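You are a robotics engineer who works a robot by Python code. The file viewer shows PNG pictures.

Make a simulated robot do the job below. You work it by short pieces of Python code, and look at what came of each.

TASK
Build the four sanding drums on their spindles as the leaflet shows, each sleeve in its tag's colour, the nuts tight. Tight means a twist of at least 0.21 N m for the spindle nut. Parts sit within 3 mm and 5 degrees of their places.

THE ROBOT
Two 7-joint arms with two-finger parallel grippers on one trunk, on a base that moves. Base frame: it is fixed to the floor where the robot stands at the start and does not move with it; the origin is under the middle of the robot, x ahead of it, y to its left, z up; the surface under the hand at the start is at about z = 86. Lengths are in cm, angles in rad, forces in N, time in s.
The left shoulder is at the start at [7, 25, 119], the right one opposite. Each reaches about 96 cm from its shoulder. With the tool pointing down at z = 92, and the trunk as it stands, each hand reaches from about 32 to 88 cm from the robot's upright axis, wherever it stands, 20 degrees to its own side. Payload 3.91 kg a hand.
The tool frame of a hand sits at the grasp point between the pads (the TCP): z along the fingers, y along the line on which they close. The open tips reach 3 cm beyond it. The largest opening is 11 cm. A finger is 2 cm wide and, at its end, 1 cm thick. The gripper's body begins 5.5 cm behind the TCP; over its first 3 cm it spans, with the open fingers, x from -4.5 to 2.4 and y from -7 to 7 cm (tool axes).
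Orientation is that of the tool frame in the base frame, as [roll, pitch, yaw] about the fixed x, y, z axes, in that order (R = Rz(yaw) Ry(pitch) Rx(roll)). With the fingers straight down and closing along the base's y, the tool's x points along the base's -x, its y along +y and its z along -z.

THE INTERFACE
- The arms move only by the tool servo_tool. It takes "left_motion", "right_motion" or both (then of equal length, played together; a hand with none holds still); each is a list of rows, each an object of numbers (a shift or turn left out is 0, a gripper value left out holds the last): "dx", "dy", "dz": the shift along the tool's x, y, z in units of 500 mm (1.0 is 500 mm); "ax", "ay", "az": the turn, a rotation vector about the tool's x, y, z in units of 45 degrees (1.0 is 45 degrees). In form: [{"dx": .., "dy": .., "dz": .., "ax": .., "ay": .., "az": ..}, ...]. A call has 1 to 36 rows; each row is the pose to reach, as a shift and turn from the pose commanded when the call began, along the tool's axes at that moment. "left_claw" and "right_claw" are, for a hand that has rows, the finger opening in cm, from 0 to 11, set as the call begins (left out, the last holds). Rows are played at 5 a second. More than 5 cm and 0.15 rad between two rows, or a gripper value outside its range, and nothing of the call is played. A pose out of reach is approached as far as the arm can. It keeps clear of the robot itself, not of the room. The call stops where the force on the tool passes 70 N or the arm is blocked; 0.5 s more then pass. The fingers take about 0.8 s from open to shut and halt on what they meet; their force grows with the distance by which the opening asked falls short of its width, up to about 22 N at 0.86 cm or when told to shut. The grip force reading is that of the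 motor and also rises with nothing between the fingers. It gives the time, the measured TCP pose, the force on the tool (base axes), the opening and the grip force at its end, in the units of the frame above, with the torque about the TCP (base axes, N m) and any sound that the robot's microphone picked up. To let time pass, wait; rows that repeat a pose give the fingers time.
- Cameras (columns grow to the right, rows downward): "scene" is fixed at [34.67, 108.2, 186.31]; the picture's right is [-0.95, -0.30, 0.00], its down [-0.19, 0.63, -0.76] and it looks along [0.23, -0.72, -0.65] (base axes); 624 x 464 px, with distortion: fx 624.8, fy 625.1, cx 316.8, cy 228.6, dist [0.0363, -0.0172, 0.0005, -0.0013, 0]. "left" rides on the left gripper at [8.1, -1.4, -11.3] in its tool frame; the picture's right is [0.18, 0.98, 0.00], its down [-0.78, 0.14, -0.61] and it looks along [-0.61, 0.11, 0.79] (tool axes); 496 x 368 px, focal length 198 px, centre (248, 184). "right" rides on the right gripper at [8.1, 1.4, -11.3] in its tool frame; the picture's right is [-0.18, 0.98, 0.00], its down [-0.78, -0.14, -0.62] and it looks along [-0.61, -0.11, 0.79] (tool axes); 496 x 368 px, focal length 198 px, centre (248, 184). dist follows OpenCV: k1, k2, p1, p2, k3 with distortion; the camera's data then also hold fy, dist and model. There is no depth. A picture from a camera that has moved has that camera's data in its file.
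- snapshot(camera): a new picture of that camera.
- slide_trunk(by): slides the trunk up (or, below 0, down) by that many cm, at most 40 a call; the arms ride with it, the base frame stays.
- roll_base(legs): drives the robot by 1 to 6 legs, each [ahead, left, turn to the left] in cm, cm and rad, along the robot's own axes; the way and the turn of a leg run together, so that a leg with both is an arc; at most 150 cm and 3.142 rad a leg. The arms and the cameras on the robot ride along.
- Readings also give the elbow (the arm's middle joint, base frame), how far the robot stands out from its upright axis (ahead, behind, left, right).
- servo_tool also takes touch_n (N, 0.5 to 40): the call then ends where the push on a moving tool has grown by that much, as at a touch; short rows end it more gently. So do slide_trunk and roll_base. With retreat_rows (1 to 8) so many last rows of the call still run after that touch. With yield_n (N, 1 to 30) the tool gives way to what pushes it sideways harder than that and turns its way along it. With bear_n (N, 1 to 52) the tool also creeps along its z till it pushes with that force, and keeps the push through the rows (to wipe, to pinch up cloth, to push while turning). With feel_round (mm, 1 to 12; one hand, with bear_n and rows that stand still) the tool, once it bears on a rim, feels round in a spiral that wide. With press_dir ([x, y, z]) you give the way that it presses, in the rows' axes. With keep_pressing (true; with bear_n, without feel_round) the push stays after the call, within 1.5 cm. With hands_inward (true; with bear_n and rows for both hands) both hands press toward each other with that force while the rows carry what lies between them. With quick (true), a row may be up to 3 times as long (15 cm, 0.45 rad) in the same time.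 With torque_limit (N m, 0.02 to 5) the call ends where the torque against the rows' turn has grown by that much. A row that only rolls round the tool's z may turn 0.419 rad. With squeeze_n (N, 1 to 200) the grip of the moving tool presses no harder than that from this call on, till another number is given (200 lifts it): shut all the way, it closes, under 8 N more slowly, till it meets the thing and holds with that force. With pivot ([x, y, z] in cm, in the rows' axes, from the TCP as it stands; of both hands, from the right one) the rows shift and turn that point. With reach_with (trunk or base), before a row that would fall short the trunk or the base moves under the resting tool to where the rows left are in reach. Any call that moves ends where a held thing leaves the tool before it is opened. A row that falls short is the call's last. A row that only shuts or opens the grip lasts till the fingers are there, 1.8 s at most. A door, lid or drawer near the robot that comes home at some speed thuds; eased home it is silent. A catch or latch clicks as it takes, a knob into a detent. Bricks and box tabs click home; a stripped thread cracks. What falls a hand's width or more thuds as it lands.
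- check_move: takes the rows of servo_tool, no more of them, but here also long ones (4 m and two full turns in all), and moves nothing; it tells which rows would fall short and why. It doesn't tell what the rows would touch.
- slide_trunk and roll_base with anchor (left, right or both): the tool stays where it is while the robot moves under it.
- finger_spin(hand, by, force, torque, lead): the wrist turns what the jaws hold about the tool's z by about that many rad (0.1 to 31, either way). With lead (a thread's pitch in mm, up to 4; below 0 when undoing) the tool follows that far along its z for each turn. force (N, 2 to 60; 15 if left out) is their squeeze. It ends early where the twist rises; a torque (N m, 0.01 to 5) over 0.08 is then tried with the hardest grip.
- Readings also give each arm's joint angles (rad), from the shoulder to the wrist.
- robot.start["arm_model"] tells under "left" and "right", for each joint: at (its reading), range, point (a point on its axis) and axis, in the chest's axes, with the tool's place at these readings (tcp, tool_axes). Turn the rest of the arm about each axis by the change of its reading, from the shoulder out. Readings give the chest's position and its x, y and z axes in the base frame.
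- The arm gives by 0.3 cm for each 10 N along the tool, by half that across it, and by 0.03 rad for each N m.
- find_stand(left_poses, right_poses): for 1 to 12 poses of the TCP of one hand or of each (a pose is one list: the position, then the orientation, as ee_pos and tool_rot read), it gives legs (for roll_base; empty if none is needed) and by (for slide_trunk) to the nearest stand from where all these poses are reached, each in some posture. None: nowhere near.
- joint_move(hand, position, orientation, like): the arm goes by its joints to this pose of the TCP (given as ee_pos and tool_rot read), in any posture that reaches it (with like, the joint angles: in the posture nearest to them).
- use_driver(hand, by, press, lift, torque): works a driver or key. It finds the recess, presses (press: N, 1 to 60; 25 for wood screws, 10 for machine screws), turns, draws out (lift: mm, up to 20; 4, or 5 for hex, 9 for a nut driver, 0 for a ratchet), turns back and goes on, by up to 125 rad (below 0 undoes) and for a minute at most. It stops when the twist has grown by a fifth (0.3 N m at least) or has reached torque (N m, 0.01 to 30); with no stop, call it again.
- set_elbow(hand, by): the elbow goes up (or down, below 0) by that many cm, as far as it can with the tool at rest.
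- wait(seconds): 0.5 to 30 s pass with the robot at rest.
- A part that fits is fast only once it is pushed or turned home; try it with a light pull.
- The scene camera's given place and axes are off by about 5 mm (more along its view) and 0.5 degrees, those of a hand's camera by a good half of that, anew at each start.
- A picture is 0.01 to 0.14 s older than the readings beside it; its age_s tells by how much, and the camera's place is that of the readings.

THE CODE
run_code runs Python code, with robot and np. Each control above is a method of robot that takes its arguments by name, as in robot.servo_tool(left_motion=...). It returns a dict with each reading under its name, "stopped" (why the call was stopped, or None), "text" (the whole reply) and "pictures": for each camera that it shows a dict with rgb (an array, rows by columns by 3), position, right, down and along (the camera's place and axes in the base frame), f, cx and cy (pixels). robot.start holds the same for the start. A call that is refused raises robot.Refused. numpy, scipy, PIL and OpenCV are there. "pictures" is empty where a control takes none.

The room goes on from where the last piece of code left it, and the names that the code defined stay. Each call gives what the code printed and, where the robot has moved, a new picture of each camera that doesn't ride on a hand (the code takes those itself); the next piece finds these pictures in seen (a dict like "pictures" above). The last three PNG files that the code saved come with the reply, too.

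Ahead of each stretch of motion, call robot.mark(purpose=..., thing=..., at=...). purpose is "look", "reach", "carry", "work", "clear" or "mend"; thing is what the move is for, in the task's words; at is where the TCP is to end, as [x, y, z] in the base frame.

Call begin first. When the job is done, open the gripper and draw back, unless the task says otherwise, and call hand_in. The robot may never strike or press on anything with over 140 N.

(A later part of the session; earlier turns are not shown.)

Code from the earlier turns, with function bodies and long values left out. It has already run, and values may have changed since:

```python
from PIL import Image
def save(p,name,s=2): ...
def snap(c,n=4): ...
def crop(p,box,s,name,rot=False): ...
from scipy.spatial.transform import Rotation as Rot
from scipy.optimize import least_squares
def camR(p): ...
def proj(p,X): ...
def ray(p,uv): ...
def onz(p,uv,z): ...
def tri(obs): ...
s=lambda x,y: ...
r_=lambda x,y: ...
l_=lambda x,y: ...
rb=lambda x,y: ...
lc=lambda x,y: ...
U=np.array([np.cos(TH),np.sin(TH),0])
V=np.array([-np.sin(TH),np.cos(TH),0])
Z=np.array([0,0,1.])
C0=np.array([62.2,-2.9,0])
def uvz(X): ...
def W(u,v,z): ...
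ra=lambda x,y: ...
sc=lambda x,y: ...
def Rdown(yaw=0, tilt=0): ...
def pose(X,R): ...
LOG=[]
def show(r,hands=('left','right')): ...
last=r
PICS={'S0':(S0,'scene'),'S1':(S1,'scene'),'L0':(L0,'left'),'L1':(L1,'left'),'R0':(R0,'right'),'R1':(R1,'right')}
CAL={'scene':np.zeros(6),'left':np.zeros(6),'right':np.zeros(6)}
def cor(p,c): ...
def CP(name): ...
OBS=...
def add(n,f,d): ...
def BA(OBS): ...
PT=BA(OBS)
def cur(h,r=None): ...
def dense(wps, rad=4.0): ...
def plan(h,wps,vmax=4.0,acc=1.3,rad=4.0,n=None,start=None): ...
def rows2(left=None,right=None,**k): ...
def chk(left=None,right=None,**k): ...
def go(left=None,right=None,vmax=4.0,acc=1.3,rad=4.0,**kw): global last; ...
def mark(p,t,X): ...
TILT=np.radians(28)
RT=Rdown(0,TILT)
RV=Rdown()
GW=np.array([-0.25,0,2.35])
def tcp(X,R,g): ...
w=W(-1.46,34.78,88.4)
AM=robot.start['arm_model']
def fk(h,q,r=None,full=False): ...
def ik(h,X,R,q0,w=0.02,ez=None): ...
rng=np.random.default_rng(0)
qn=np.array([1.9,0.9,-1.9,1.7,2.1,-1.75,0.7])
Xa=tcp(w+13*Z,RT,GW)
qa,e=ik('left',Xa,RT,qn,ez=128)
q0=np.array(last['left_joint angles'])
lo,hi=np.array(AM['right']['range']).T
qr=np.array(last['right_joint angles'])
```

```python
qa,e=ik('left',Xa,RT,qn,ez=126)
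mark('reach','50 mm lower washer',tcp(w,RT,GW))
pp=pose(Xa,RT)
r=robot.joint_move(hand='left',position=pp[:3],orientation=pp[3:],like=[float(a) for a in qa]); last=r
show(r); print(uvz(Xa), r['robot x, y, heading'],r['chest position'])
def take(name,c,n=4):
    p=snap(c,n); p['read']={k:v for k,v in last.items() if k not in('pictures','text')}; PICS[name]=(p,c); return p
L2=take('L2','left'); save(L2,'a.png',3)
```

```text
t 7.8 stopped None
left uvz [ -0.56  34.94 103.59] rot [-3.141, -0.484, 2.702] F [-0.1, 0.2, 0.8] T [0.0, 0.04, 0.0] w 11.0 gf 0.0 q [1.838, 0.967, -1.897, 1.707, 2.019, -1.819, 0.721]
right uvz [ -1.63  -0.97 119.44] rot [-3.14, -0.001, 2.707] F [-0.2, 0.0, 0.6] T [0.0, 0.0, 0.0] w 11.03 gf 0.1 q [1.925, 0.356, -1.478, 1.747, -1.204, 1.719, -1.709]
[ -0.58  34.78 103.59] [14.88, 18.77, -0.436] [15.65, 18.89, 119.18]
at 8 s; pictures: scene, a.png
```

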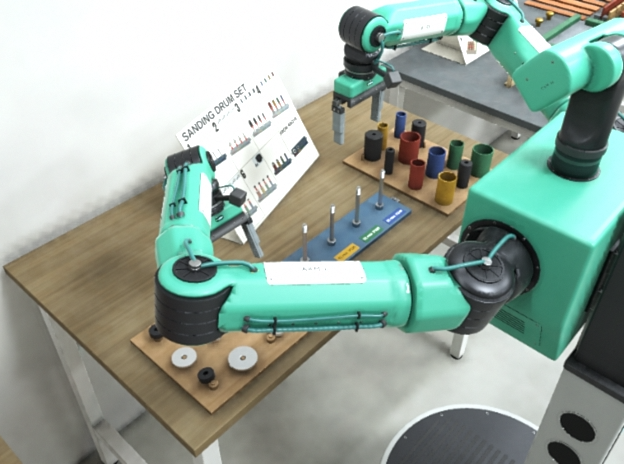

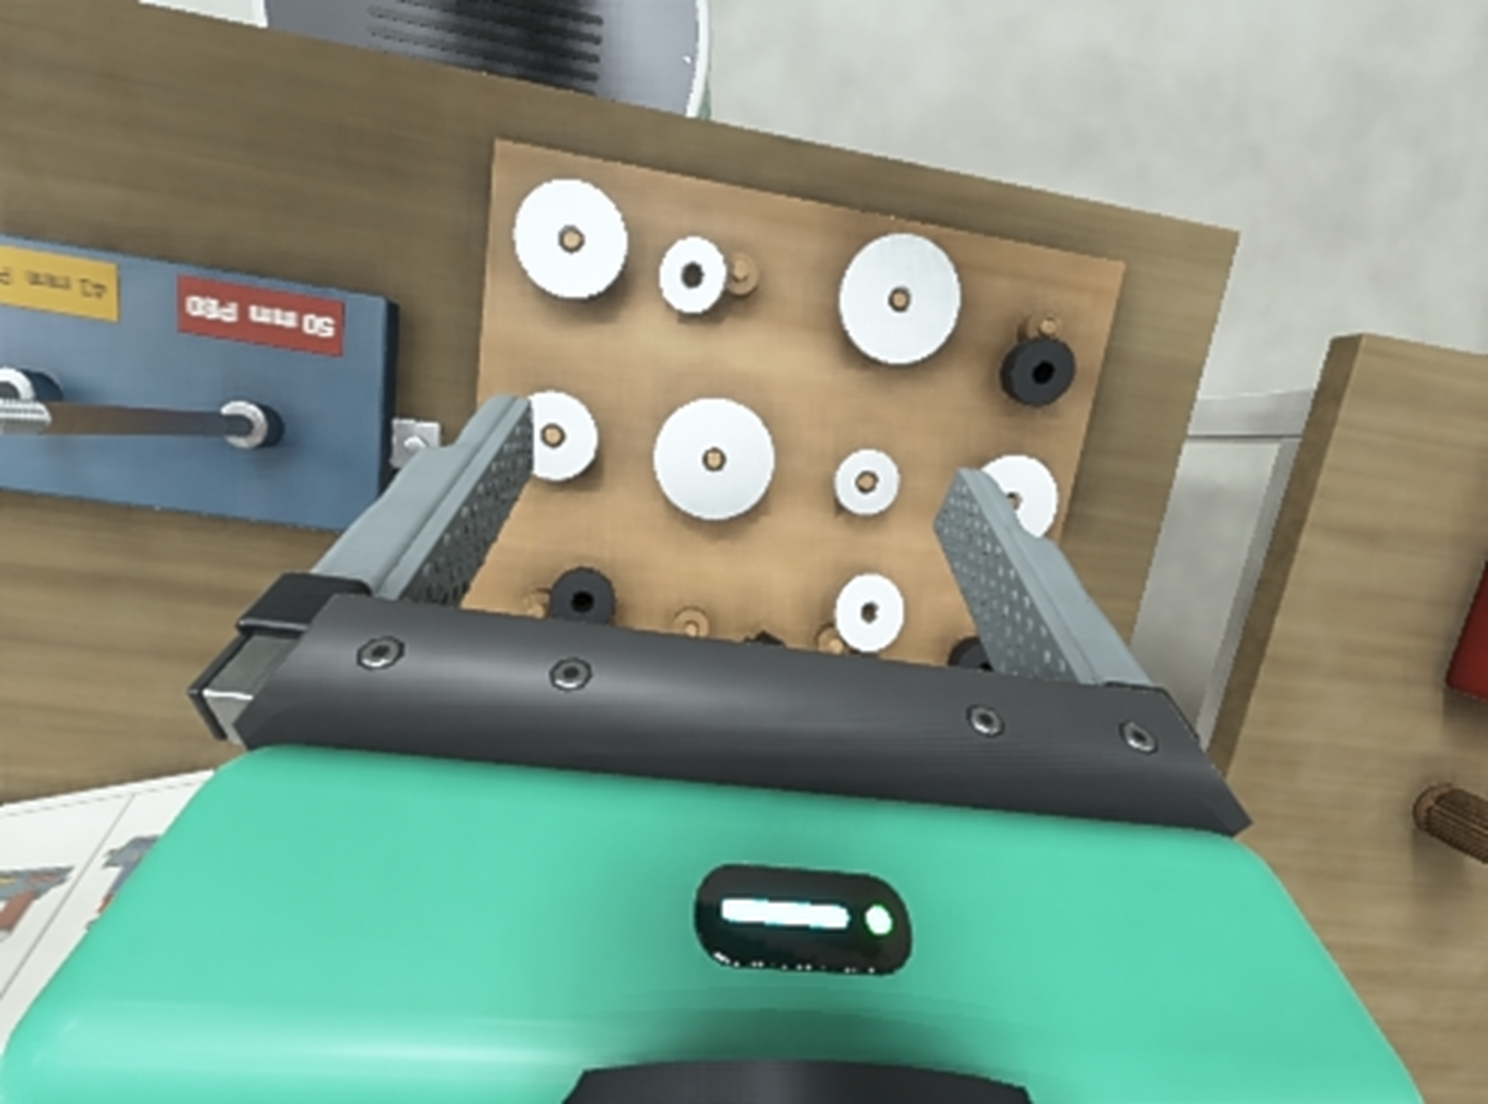

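```python
from scipy.ndimage import map_coordinates, gaussian_filter1d
from PIL import ImageDraw
def basis(n):
    n=n/np.linalg.norm(n); a=U-n*(U@n)
    if np.linalg.norm(a)<.3: a=Z-n*(Z@n)
    a/=np.linalg.norm(a); return a,np.cross(n,a),n
def circ(c,n,r,th,dz=0):
    a,b,n=basis(n); return c+r*(np.outer(np.cos(th),a)+np.outer(np.sin(th),b))-np.outer(np.broadcast_to(dz,th.shape),n)
def samp(p,uv):
    im=p['acc']; sh=uv.shape[:-1]; uv=uv.reshape(-1,2)
    if 'spl' not in p:
        from scipy.ndimage import spline_filter
        p['spl']=[spline_filter(im[...,k].astype(float),3,mode='nearest') for k in range(3)]
    return np.stack([map_coordinates(p['spl'][k],[uv[:,1]-.5,uv[:,0]-.5],order=3,mode='nearest',prefilter=False) for k in range(3)],-1).reshape(*sh,3)
def edges(p,q,c,n,r,t,chan,ok=None,search=2.5,N=40,sil=True,ming=8):
    # chan: function rgb->scalar that is high inside
    th=np.arange(N)/N*2*np.pi
    A=proj(q,circ(c,n,r,th)); A2=proj(q,circ(c,n,r,th+.01)); B=proj(q,circ(c,n,r,th,t)); cc=proj(q,c)[0]
    T=A2-A; Nn=np.c_[T[:,1],-T[:,0]]; Nn/=np.linalg.norm(Nn,axis=1)[:,None]; Nn*=np.sign(((A-cc)*Nn).sum(1))[:,None]
    low=(((B-A)*Nn).sum(1)>0)&sil; Pp=np.where(low[:,None],B,A)
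    ss=np.arange(-search-2,search+2.01,.125); col=samp(p,Pp[:,None]+ss[None,:,None]*Nn[:,None]); g=-gaussian_filter1d(chan(col),4,axis=1,order=1)*8
    out=[];Hh,Ww=p['acc'].shape[:2]
    for i in range(N):
        j=16+np.argmax(g[i,16:-16])
        if j<=16 or j>=len(ss)-17 or g[i,j]<ming: continue
        if not(3<Pp[i,0]<Ww-3 and 3<Pp[i,1]<Hh-3): continue
        if ok and not ok(col[i,j-14],col[i,j+14]): continue
        d=.5*(g[i,j-1]-g[i,j+1])/(g[i,j-1]-2*g[i,j]+g[i,j+1])
        out.append([th[i],low[i],*(Pp[i]+(ss[j]+d*.125)*Nn[i]),*Nn[i]])
    return np.array(out).reshape(-1,6)
def eres(q,E,c,n,r,t,bias=0): return ((proj(q,circ(c,n,r,E[:,0],E[:,1]*t))-E[:,2:4])*E[:,4:6]).sum(1)+bias
blue=lambda c:c[...,2]
okW=lambda i,o:(i[2]>130 and abs(i[0]-i[2])<35 and o[0]>o[2]*1.18)
WS={k:dict(c=PT[k].copy(),n=Z.copy(),r=r_,t=.3) for k,r_ in dict(W50a=2.5,W50b=2.5,W40a=2.05,W40b=2.05,W32a=1.65,W32b=1.65,W25a=1.25,W25b=1.25).items()}
WS['W25b']['n']=Z-0.4*V; WS['W32b']['n']=Z+.3*V-.2*U
add('L2',lambda x,y:(x/3,y/3),dict(c1=(496,139),c2=(1126,263),W40a=(571,238),W25b=(693,275),W50a=(899,299),N1=(1042,372),W32a=(552,435),W50b=(714,459),W25a=(866,482),N3=(582,600),W32b=(870,611),pegN4=(690,622),pegN1=(1047,326),pegW25=(739,272),b1=(243,424),y1=None or (0,0)) )
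OBS=[o for o in OBS if not(o[1]=='L2' and o[0]=='y1')]
add('L2',lambda x,y:(x/3,y/3),dict(y2=(118,264),y3=(118,321),p1=(388,297)))
PT=BA(OBS)
for c in CAL: print(c,np.degrees(CAL[c][:3]),CAL[c][3:])
for k in WS: WS[k]['c']=PT[k].copy(); print(k,uvz(PT[k]))
def overlay(name,box,sc_,curves=(),points=(),fn='a.png',q=None):
    p=PICS[name][0]; q=q or CP(name); im=Image.fromarray(p['rgb']).crop(box); im=im.resize((int(im.width*sc_),int(im.height*sc_)),Image.BICUBIC); d=ImageDraw.Draw(im)
    for cv in curves:
        uv=(proj(q,cv)-box[:2])*sc_; d.line([tuple(a) for a in uv],fill=(255,0,255),width=1)
    for uv in points:
        x,y=(np.array(uv[:2])-box[:2])*sc_; d.ellipse([x-1.5,y-1.5,x+1.5,y+1.5],fill=(0,255,0))
    im.save(fn)
TT=np.linspace(0,2*np.pi,60)
EE=[edges(L2,CP('L2'),**w_,chan=blue,ok=okW) for w_ in WS.values()]
overlay('L2',(150,40,380,230),6,[circ(w_['c'],w_['n'],w_['r'],TT) for w_ in WS.values()],np.vstack(EE)[:,2:4])
```

```text
rms px 0.3251609465290954
scene [-0.3   0.29  0.24] [ 0.8  -0.66  0.15]
left [ 0.54 -0.05 -0.08] [ 0.31 -0.04 -0.14]
right [ 0.14 -0.17  0.35] [ 0.24  0.46 -0.68]
W50a [-10.29  42.17  88.9 ]
W50b [-1.76 34.74 88.96]
W40a [-10.22  27.21  88.9 ]
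W40b [-1.86 49.7  88.98]
W32a [-1.71 27.22 88.96]
W32b [ 4.74 43.79 88.54]
W25a [-1.78 42.22 88.93]
W25b [-9.79 32.62 88.47]
at 8 s; pictures: a.png
```

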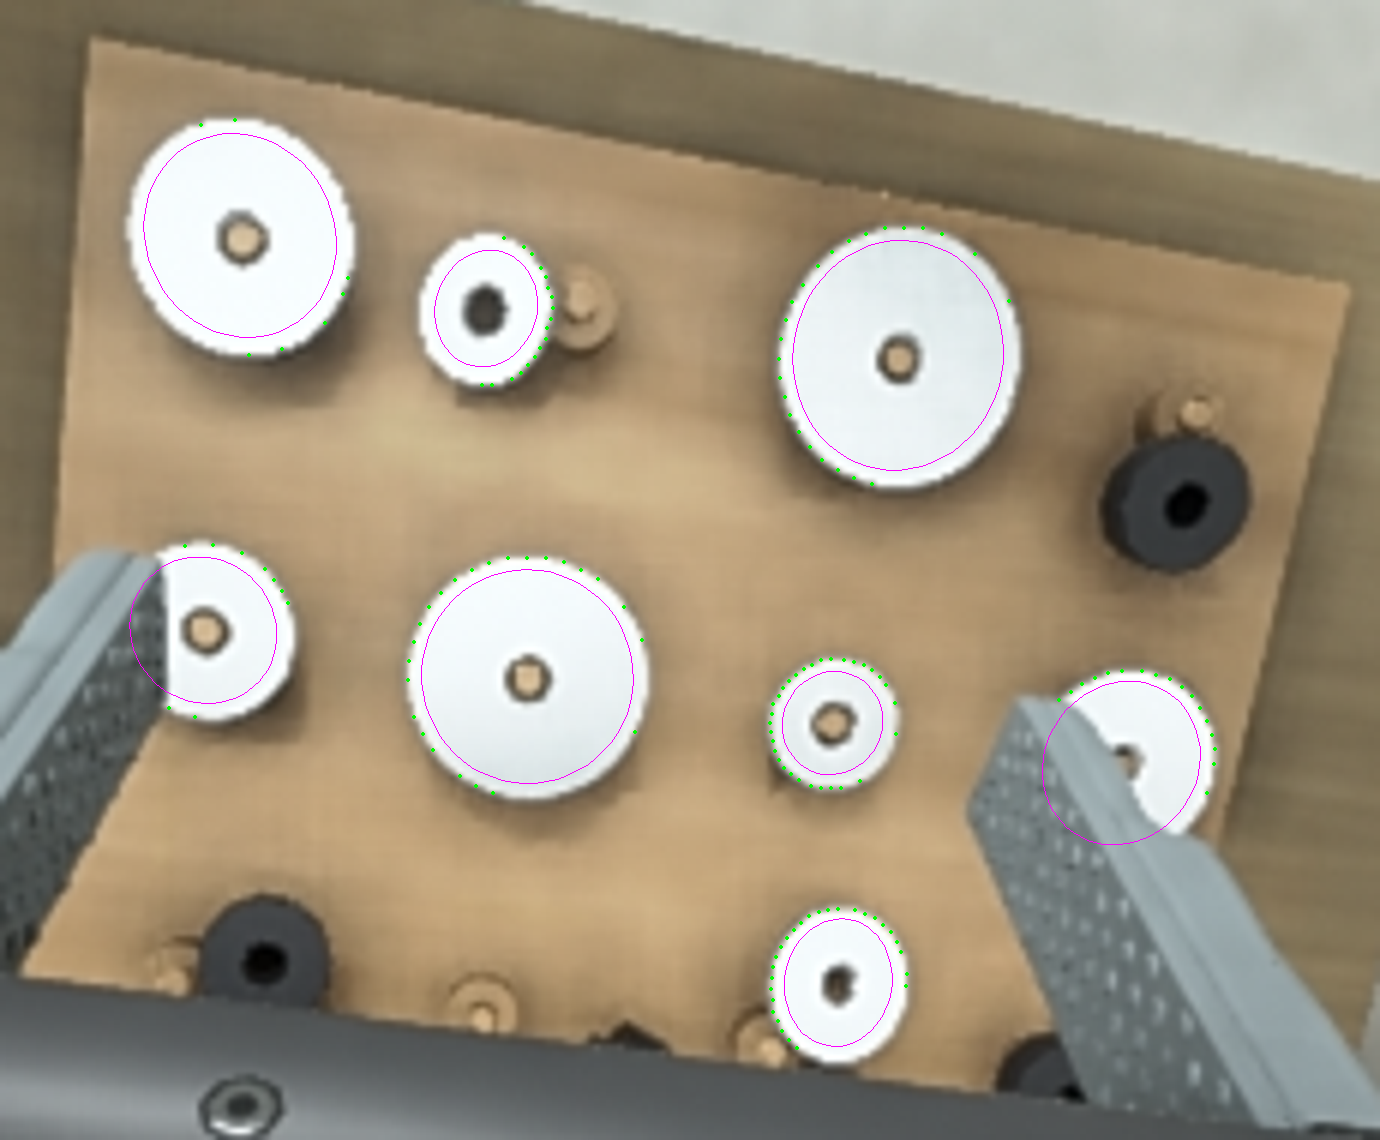

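```python
for k in WS: WS[k]['r']+=.3
okW=lambda i,o:(i[2]>130 and abs(i[0]-i[2])<35 and o[0]>o[2]*1.12)
POSE={}   # per-picture pose corrections
ODO=np.zeros(3)
def CPx(n,cal,po,odo):
    p,c=PICS[n]; q=cor(cor(p,cal),po)
    if n in('L0','R0'):
        Rz=Rot.from_rotvec([0,0,odo[2]]).as_matrix(); q['position']=Rz@(q['position']-C0)+C0+[odo[0],odo[1],0]
        for k in('right','down','along'): q[k]=Rz@q[k]
    return q
def CP(n): return CPx(n,CAL[PICS[n][1]],POSE.get(n,np.zeros(6)),ODO)
EOBS={}
def getE(n,keys=None,search=2.5):
    for k in keys or WS:
        w_=WS[k]; E=edges(PICS[n][0],CP(n),w_['c'],w_['n'],w_['r'],w_['t'],blue,okW,search)
        if len(E)>=14: EOBS[(n,k)]=E
        else: EOBS.pop((n,k),None)
BIAS={'scene':0.,'left':0.,'right':0.}
def BA2(verbose=True):
    global ODO
    cams=['scene','left','right']; ob=[o for o in OBS if o[0] not in WS]
    names=sorted({o[0] for o in ob}); idx={n:i for i,n in enumerate(names)}
    pn=[n for n in PICS if PICS[n][1]!='scene' and (any(o[1]==n for o in ob) or any(a==n for a,_ in EOBS))]
    wk=list(WS); by={}
    for k,n,uv in ob: by.setdefault(n,[]).append((idx[k],uv))
    by={n:([i for i,_ in l],np.array([u for _,u in l])) for n,l in by.items()}
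    parts=[np.concatenate([CAL[c] for c in cams]),np.concatenate([POSE.get(n,np.zeros(6)) for n in pn]),ODO,np.array([BIAS[c] for c in cams]),np.array([WS['W50a']['t']]),
      np.concatenate([np.r_[WS[k]['c'],WS[k]['n'][:2]/WS[k]['n'][2],WS[k]['r']] for k in wk]),np.concatenate([PT[n] if n in PT else tri([(CP(m),uv) for k,m,uv in ob if k==n])[0] for n in names])]
    cut=np.cumsum([len(a) for a in parts])[:-1]
    flat=[i for i,k in enumerate(wk) if k not in('W25b','W32b')]
    groups=[[idx[k] for k in g if k in idx] for g in(['c1','c2','c3','c4','d1','d2'],['b1','b2','b3','b4'],['t1','t2','t3','t4'],['y1','y2','y3','y4'])]
    def f(x,det=False):
        cal,po,odo,bi,t,ws,X=np.split(x,cut); cal=cal.reshape(3,6);po=po.reshape(-1,6);ws=ws.reshape(-1,6);X=X.reshape(-1,3)
        Q={n:CPx(n,cal[cams.index(PICS[n][1])],po[pn.index(n)] if n in pn else np.zeros(6),odo) for n in PICS if n in pn or PICS[n][1]=='scene'}
        res=[(proj(Q[n],X[i])-u).ravel()/0.4 for n,(i,u) in by.items()]; D={}
        for (n,k),E in EOBS.items():
            a=ws[wk.index(k)]; e=eres(Q[n],E,a[:3],np.r_[a[3:5],1],a[5],t[0],bi[cams.index(PICS[n][1])]); res.append(e/.3); D[(n,k)]=e
        if det: return D
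        sg=np.array([[.007]*3+[.6]*3,[.004]*3+[.2]*3,[.004]*3+[.2]*3])
        res+=[(cal/sg).ravel(),(po/np.array([.0008]*3+[.03]*3)).ravel(),odo/[.1,.1,.002],bi/.3,(t-.3)/.1,ws[flat,3:5].ravel()/.003,(ws[flat,2]-ws[flat,2].mean())/.01]
        for g in groups: res.append((X[g,2]-X[g,2].mean())/.04)
        for i in '1234': res.append((X[idx['t'+i],:2]-X[idx['b'+i],:2])/.03)
        return np.concatenate(res)
    so=least_squares(f,np.concatenate(parts),loss='soft_l1',x_scale='jac',max_nfev=15)
    cal,po,ODO,bi,t,ws,X=np.split(so.x,cut)
    sd=np.split(np.sqrt(np.diag(np.linalg.inv(so.jac.T@so.jac))),cut)
    for i,c in enumerate(cams): CAL[c]=cal[6*i:6*i+6];BIAS[c]=bi[i]; print(c,np.degrees(CAL[c][:3]),CAL[c][3:],'sd',np.degrees(sd[0][6*i:6*i+3]),sd[0][6*i+3:6*i+6])
    for i,n in enumerate(pn): POSE[n]=po[6*i:6*i+6]
    for i,k in enumerate(wk):
        a=ws[6*i:6*i+6]; nn=np.r_[a[3:5],1]; WS[k]=dict(c=a[:3],n=nn/np.linalg.norm(nn),r=a[5],t=t[0])
        if verbose: print(k,uvz(a[:3]),'n',uvz(C0+WS[k]['n']),'d %.2f'%(2*a[5]),'sd',sd[5][6*i:6*i+3])
    for n,i in idx.items(): PT[n]=X[3*i:3*i+3]
    D=f(so.x,True)
    if verbose:
        print('odo',ODO,'bias',bi,'t',t)
        for n in pn: print(n,np.degrees(POSE[n][:3]),POSE[n][3:],np.round(np.sqrt(np.mean(np.concatenate([e for (a,_),e in D.items() if a==n] or [[0]])**2)),2))
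import time
for n in PICS: getE(n)
print({k:len(v) for k,v in EOBS.items()})
t0=time.time();BA2(); print(time.time()-t0)
for k in ['c1','c2','b1','b2','b3','b4','t1','t2','t3','t4','y1','p1']: print(k,uvz(PT[k]))
```

```text
{('S0', 'W50a'): 40, ('S0', 'W50b'): 40, ('S0', 'W40a'): 40, ('S0', 'W40b'): 40, ('S0', 'W32a'): 40, ('S0', 'W32b'): 40, ('S0', 'W25a'): 40, ('S0', 'W25b'): 40, ('S1', 'W50a'): 17, ('S1', 'W40b'): 40, ('S1', 'W32b'): 40, ('S1', 'W25a'): 19, ('L0', 'W50a'): 40, ('L0', 'W50b'): 19, ('L0', 'W40a'): 27, ('L0', 'W40b'): 40, ('L0', 'W32b'): 30, ('L0', 'W25a'): 40, ('L1', 'W50a'): 40, ('L1', 'W50b'): 40, ('L1', 'W40a'): 31, ('L1', 'W40b'): 40, ('L1', 'W32a'): 40, ('L1', 'W32b'): 40, ('L1', 'W25a'): 40, ('L1', 'W25b'): 40, ('R0', 'W50a'): 40, ('R0', 'W50b'): 33, ('R0', 'W40a'): 39, ('R0', 'W40b'): 40, ('R0', 'W32a'): 16, ('R0', 'W32b'): 25, ('R0', 'W25a'): 40, ('R0', 'W25b'): 37, ('R1', 'W50b'): 40, ('R1', 'W32a'): 40, ('R1', 'W32b'): 40, ('R1', 'W25a'): 20, ('L2', 'W50a'): 40, ('L2', 'W50b'): 40, ('L2', 'W40a'): 40, ('L2', 'W40b'): 20, ('L2', 'W32a'): 28, ('L2', 'W32b'): 38, ('L2', 'W25a'): 40, ('L2', 'W25b'): 40}
scene [-0.32 -0.12  0.41] [ 0.13 -0.45  0.05] sd [0.09 0.11 0.1 ] [0.28 0.24 0.33]
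left [ 0.07 -0.06 -0.16] [ 0.06 -0.12  0.12] sd [0.08 0.08 0.13] [0.15 0.14 0.13]
right [0.13 0.03 0.33] [ 0.04  0.12 -0.8 ] sd [0.1  0.11 0.12] [0.14 0.14 0.14]
W50a [-10.49  42.    88.67] n [-0. -0.  1.] d 5.68 sd [0.15 0.14 0.15]
W50b [-1.94 34.52 88.66] n [ 0. -0.  1.] d 5.67 sd [0.15 0.13 0.15]
W40a [-10.43  26.99  88.67] n [0. 0. 1.] d 4.77 sd [0.13 0.13 0.15]
W40b [-2.01 49.54 88.67] n [ 0. -0.  1.] d 4.77 sd [0.18 0.14 0.15]
W32a [-1.91 27.02 88.67] n [ 0. -0.  1.] d 3.96 sd [0.14 0.13 0.15]
W32b [ 4.58 43.6  88.24] n [-0.22  0.22  0.95] d 3.95 sd [0.18 0.14 0.15]
W25a [-1.98 42.04 88.67] n [-0. -0.  1.] d 3.13 sd [0.16 0.14 0.15]
W25b [-9.99 32.34 88.22] n [ 0.1  -0.36  0.93] d 3.14 sd [0.14 0.13 0.15]
odo [-0.03  0.05 -0.  ] bias [-0.12 -0.02  0.02] t [0.12]
L0 [0.01 0.03 0.02] [-0.01  0.01 -0.01] 0.19
L1 [-0.   -0.01 -0.16] [ 0.02 -0.02  0.02] 0.14
R0 [-0.04 -0.06 -0.02] [ 0.02 -0.05  0.03] 0.16
R1 [0.06 0.06 0.04] [-0.02  0.07 -0.05] 0.36
L2 [-0.01 -0.02  0.03] [-0.    0.01 -0.  ] 0.15
22.87794041633606
c1 [-14.41  22.95  87.07]
c2 [-14.58  53.45  87.07]
b1 [-0.44 13.81 88.64]
b2 [-0.4   4.6  88.63]
b3 [-0.37 -4.59 88.63]
b4 [ -0.31 -13.76  88.63]
t1 [-0.44 13.82 99.09]
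t2 [-0.4   4.59 99.11]
t3 [-0.36 -4.58 99.12]
t4 [ -0.3  -13.75  99.12]
y1 [-6.31  1.16 87.6 ]
p1 [-6.91 18.95 87.32]
at 8 s; pictures: none, as the robot has not moved
```

```python
RR=Rdown(-np.pi/2)
w=WS['W50b']['c']-0.15*Z
mark('reach','50 mm lower washer',tcp(w,RT,GW))
chk(left=[(tcp(w+3.5*Z,RT,GW),RT)],right=[(W(15.5,-30.6,107),RR)])
r=go(left=[(tcp(w+3.5*Z,RT,GW),RT)],right=[(W(15.5,-30.6,107),RR)],left_claw=6.9,right_claw=7.0)
L3=take('L3','left'); R2=take('R2','right'); save(L3,'a.png',3); save(R2,'b.png',3)
print(uvz(tcp(w+3.5*Z,RT,GW)))
```

```text
every row is in reach
t 12.0 stopped None
left uvz [-1.19 34.47 94.25] rot [-3.141, -0.491, 2.708] F [0.4, 0.5, 0.1] T [0.01, 0.0, -0.01] w 6.88 gf 0.0 q [1.696, 0.956, -1.948, 1.705, 1.927, -1.658, 0.7]
right uvz [ 15.15 -30.5  107.51] rot [-3.141, -0.003, 1.134] F [0.5, -0.3, -0.4] T [0.04, 0.02, 0.02] w 7.01 gf 0.0 q [1.787, 0.785, -1.712, 1.452, -1.422, 1.595, -0.908]
[-1.06 34.52 94.21]
at 12 s; pictures: scene, a.png, b.png
```

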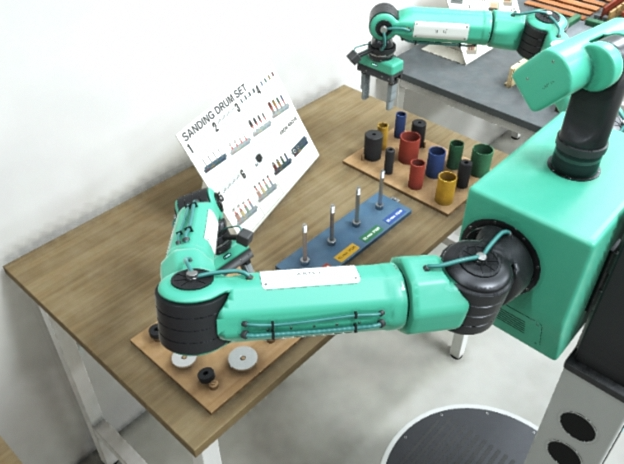

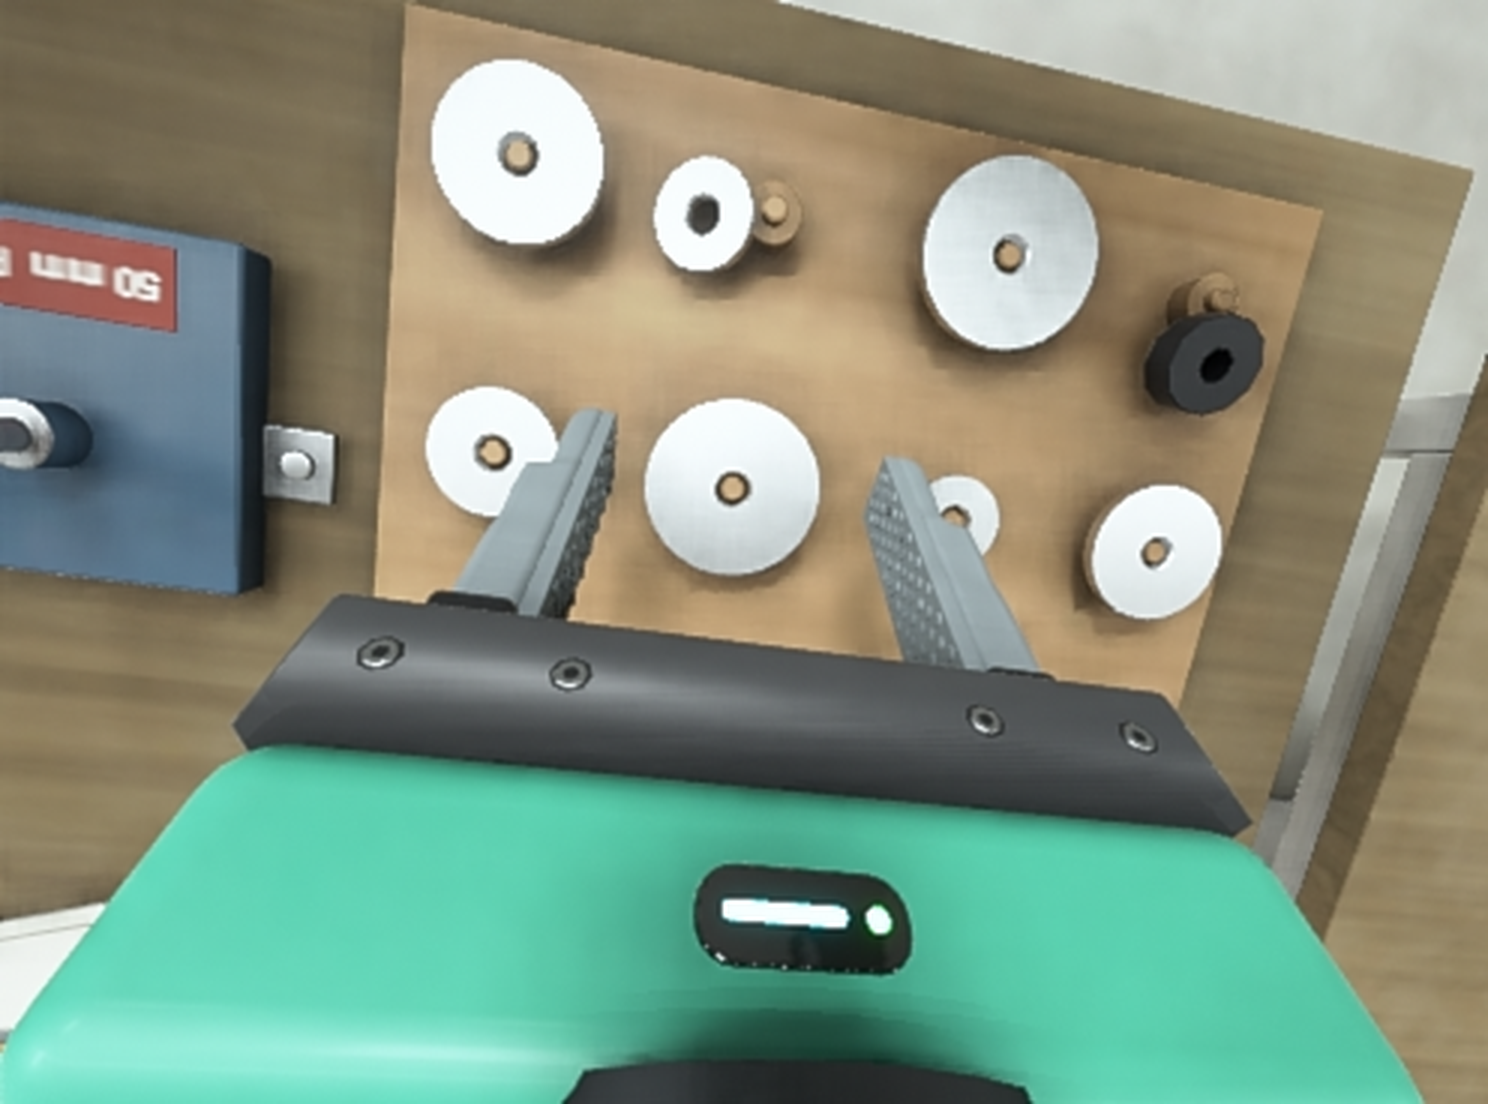

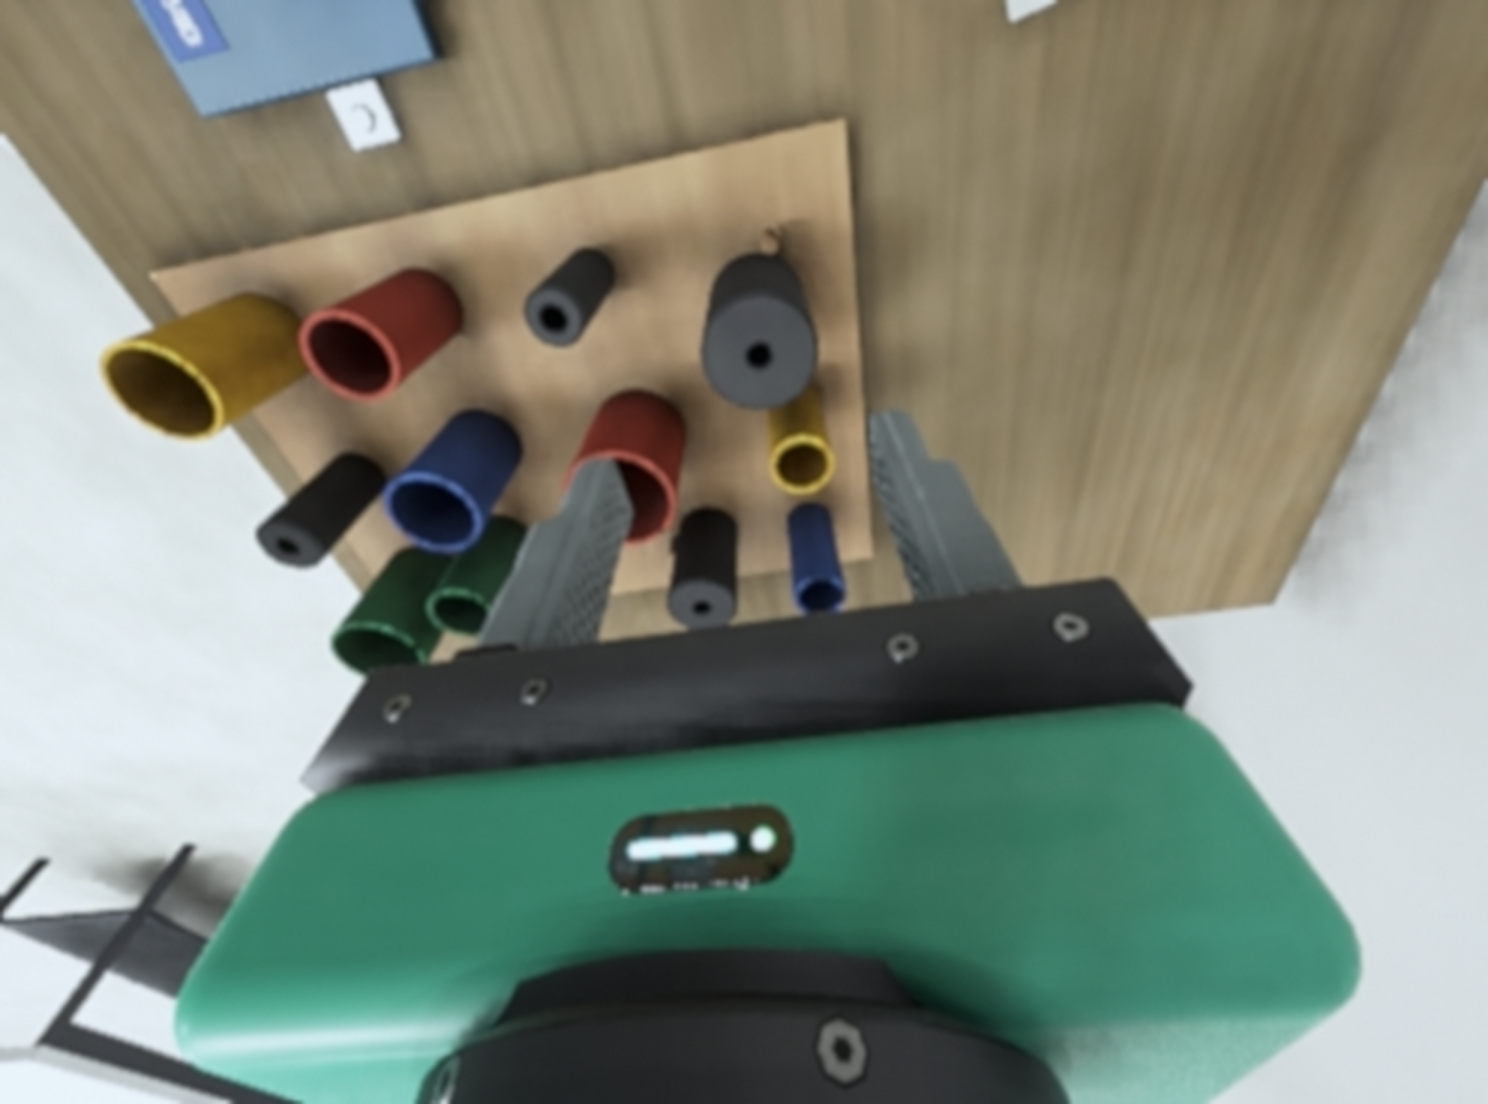

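```python
add('L3',lambda x,y:(x/3,y/3),dict(c1=(407,4),c2=(1324,209),N1=(1216,365),pegW25=(773,208),pegN1=(1224,298)))
add('R2',lambda x,y:(x/3,y/3),dict(d1=(152,272),d2=(846,118),D45=(759,355),D20=(553,318),D27=(287,545),D35=(702,607),Sy25=(801,464),Sb25=(821,594),Sr32=(350,353),Sy40=(163,389),Sb40=(436,512),p2=(203,116)))
getE('L3'); BA2()
for k in ['c1','c2','b1','b2','b3','b4','t1','t2','t3','t4','y1','p1','D45','D20','D27','D35']: print(k,uvz(PT[k]))
crop(L3,(290,40,440,215),7,'a.png'); crop(L3,(130,10,310,200),6,'b.png')
```

```text
scene [-0.3  -0.16  0.41] [ 0.05 -0.55  0.16] sd [0.08 0.1  0.09] [0.28 0.24 0.27]
left [ 0.07  0.04 -0.18] [ 0.   -0.1   0.24] sd [0.07 0.06 0.11] [0.12 0.12 0.15]
right [0.17 0.06 0.3 ] [-0.07  0.14 -0.71] sd [0.09 0.09 0.11] [0.09 0.1  0.14]
W50a [-10.38  41.89  88.55] n [-0. -0.  1.] d 5.63 sd [0.14 0.11 0.16]
W50b [-1.83 34.41 88.55] n [ 0. -0.  1.] d 5.63 sd [0.14 0.1  0.16]
W40a [-10.32  26.87  88.55] n [0. 0. 1.] d 4.73 sd [0.11 0.09 0.16]
W40b [-1.9  49.43 88.56] n [-0.  0.  1.] d 4.71 sd [0.17 0.11 0.16]
W32a [-1.8  26.9  88.55] n [ 0. -0.  1.] d 3.92 sd [0.12 0.09 0.16]
W32b [ 4.71 43.48 88.12] n [-0.22  0.21  0.95] d 3.90 sd [0.16 0.11 0.16]
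W25a [-1.86 41.92 88.55] n [-0. -0.  1.] d 3.09 sd [0.15 0.11 0.16]
W25b [-9.88 32.23 88.09] n [ 0.09 -0.35  0.93] d 3.11 sd [0.12 0.1  0.16]
odo [-0.06  0.04  0.  ] bias [0.06 0.13 0.19] t [0.05]
L0 [0.02 0.02 0.02] [-0.01  0.01 -0.02] 0.2
L1 [ 0.   -0.03 -0.11] [ 0.02 -0.02  0.03] 0.14
R0 [-0.04 -0.05 -0.02] [ 0.02 -0.06  0.03] 0.17
R1 [0.05 0.04 0.07] [-0.01  0.1  -0.03] 0.36
L2 [ 0.03 -0.02  0.05] [-0.02  0.05 -0.03] 0.16
L3 [-0.08  0.04 -0.01] [ 0.02 -0.03  0.02] 0.16
R2 [ 0.    0.01 -0.01] [-0.  0. -0.] 0.0
c1 [-14.29  22.86  86.97]
c2 [-14.46  53.35  86.99]
b1 [-0.34 13.68 88.57]
b2 [-0.29  4.46 88.56]
b3 [-0.26 -4.72 88.55]
b4 [ -0.2  -13.9   88.55]
t1 [-0.33 13.69 99.02]
t2 [-0.29  4.46 99.03]
t3 [-0.25 -4.71 99.04]
t4 [ -0.19 -13.89  99.04]
y1 [-6.2   1.03 87.53]
p1 [-6.8  18.82 87.24]
D45 [ 15.69 -31.    94.66]
D20 [  7.79 -28.04  94.7 ]
D27 [-10.16 -36.59  94.76]
D35 [ 10.21 -44.72  94.65]
at 12 s; pictures: a.png, b.png
```

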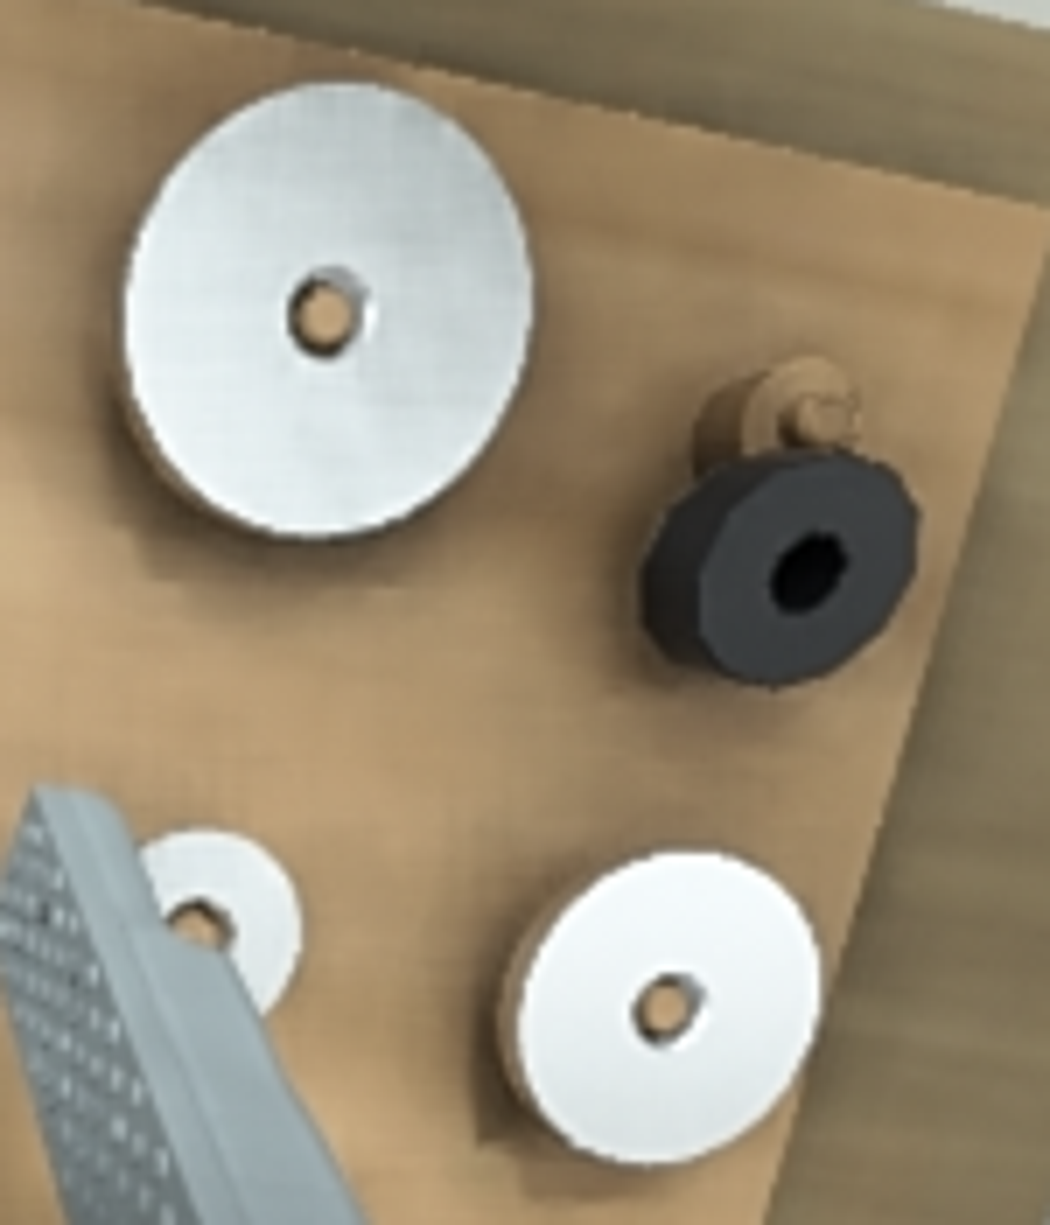

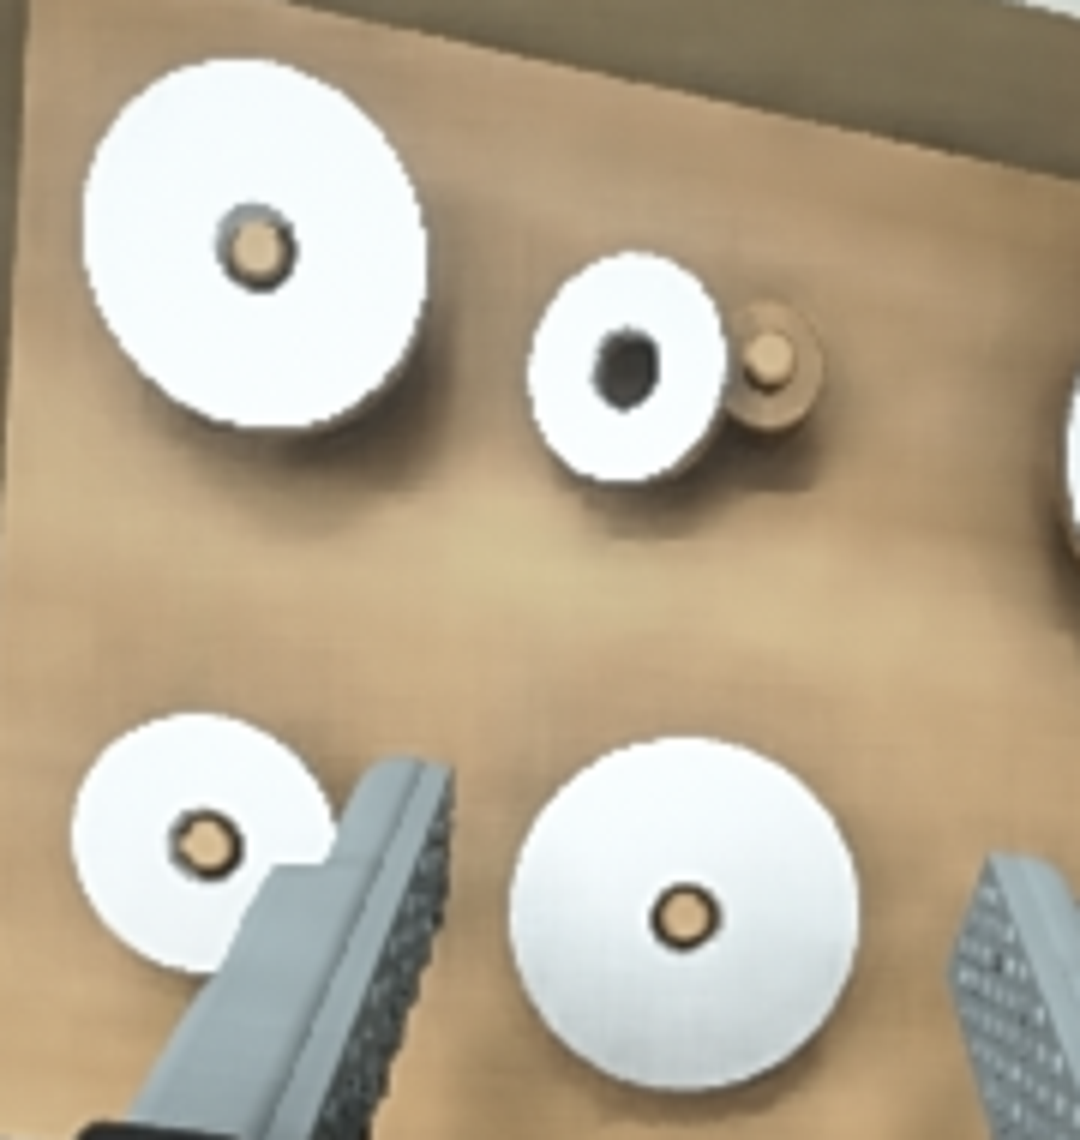

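```python
def toolpose(name):
    p,c=PICS[name]; return cur(c,p['read'])
def fingers(name):
    p,c=PICS[name]; X,R=toolpose(name); w_=p['read'][c+'_grip_width']/2; cv=[]
    for sg in(1,-1):
        cv.append(X+np.array([[1,sg*w_,-3],[1,sg*w_,3],[-1,sg*w_,3],[-1,sg*w_,-3]])@R.T)
        cv.append(X+np.array([[1,sg*w_,3],[1,sg*(w_+1),3],[1,sg*(w_+1),0]])@R.T)
    return cv
overlay('L3',(160,120,350,230),7.5,fingers('L3'),fn='a.png')
overlay('L2',(130,120,370,230),6,fingers('L2'),fn='b.png')
overlay('R2',(160,120,350,230),7.5,fingers('R2'),fn='c.png')
```

```text
at 12 s; pictures: a.png, b.png, c.png
```

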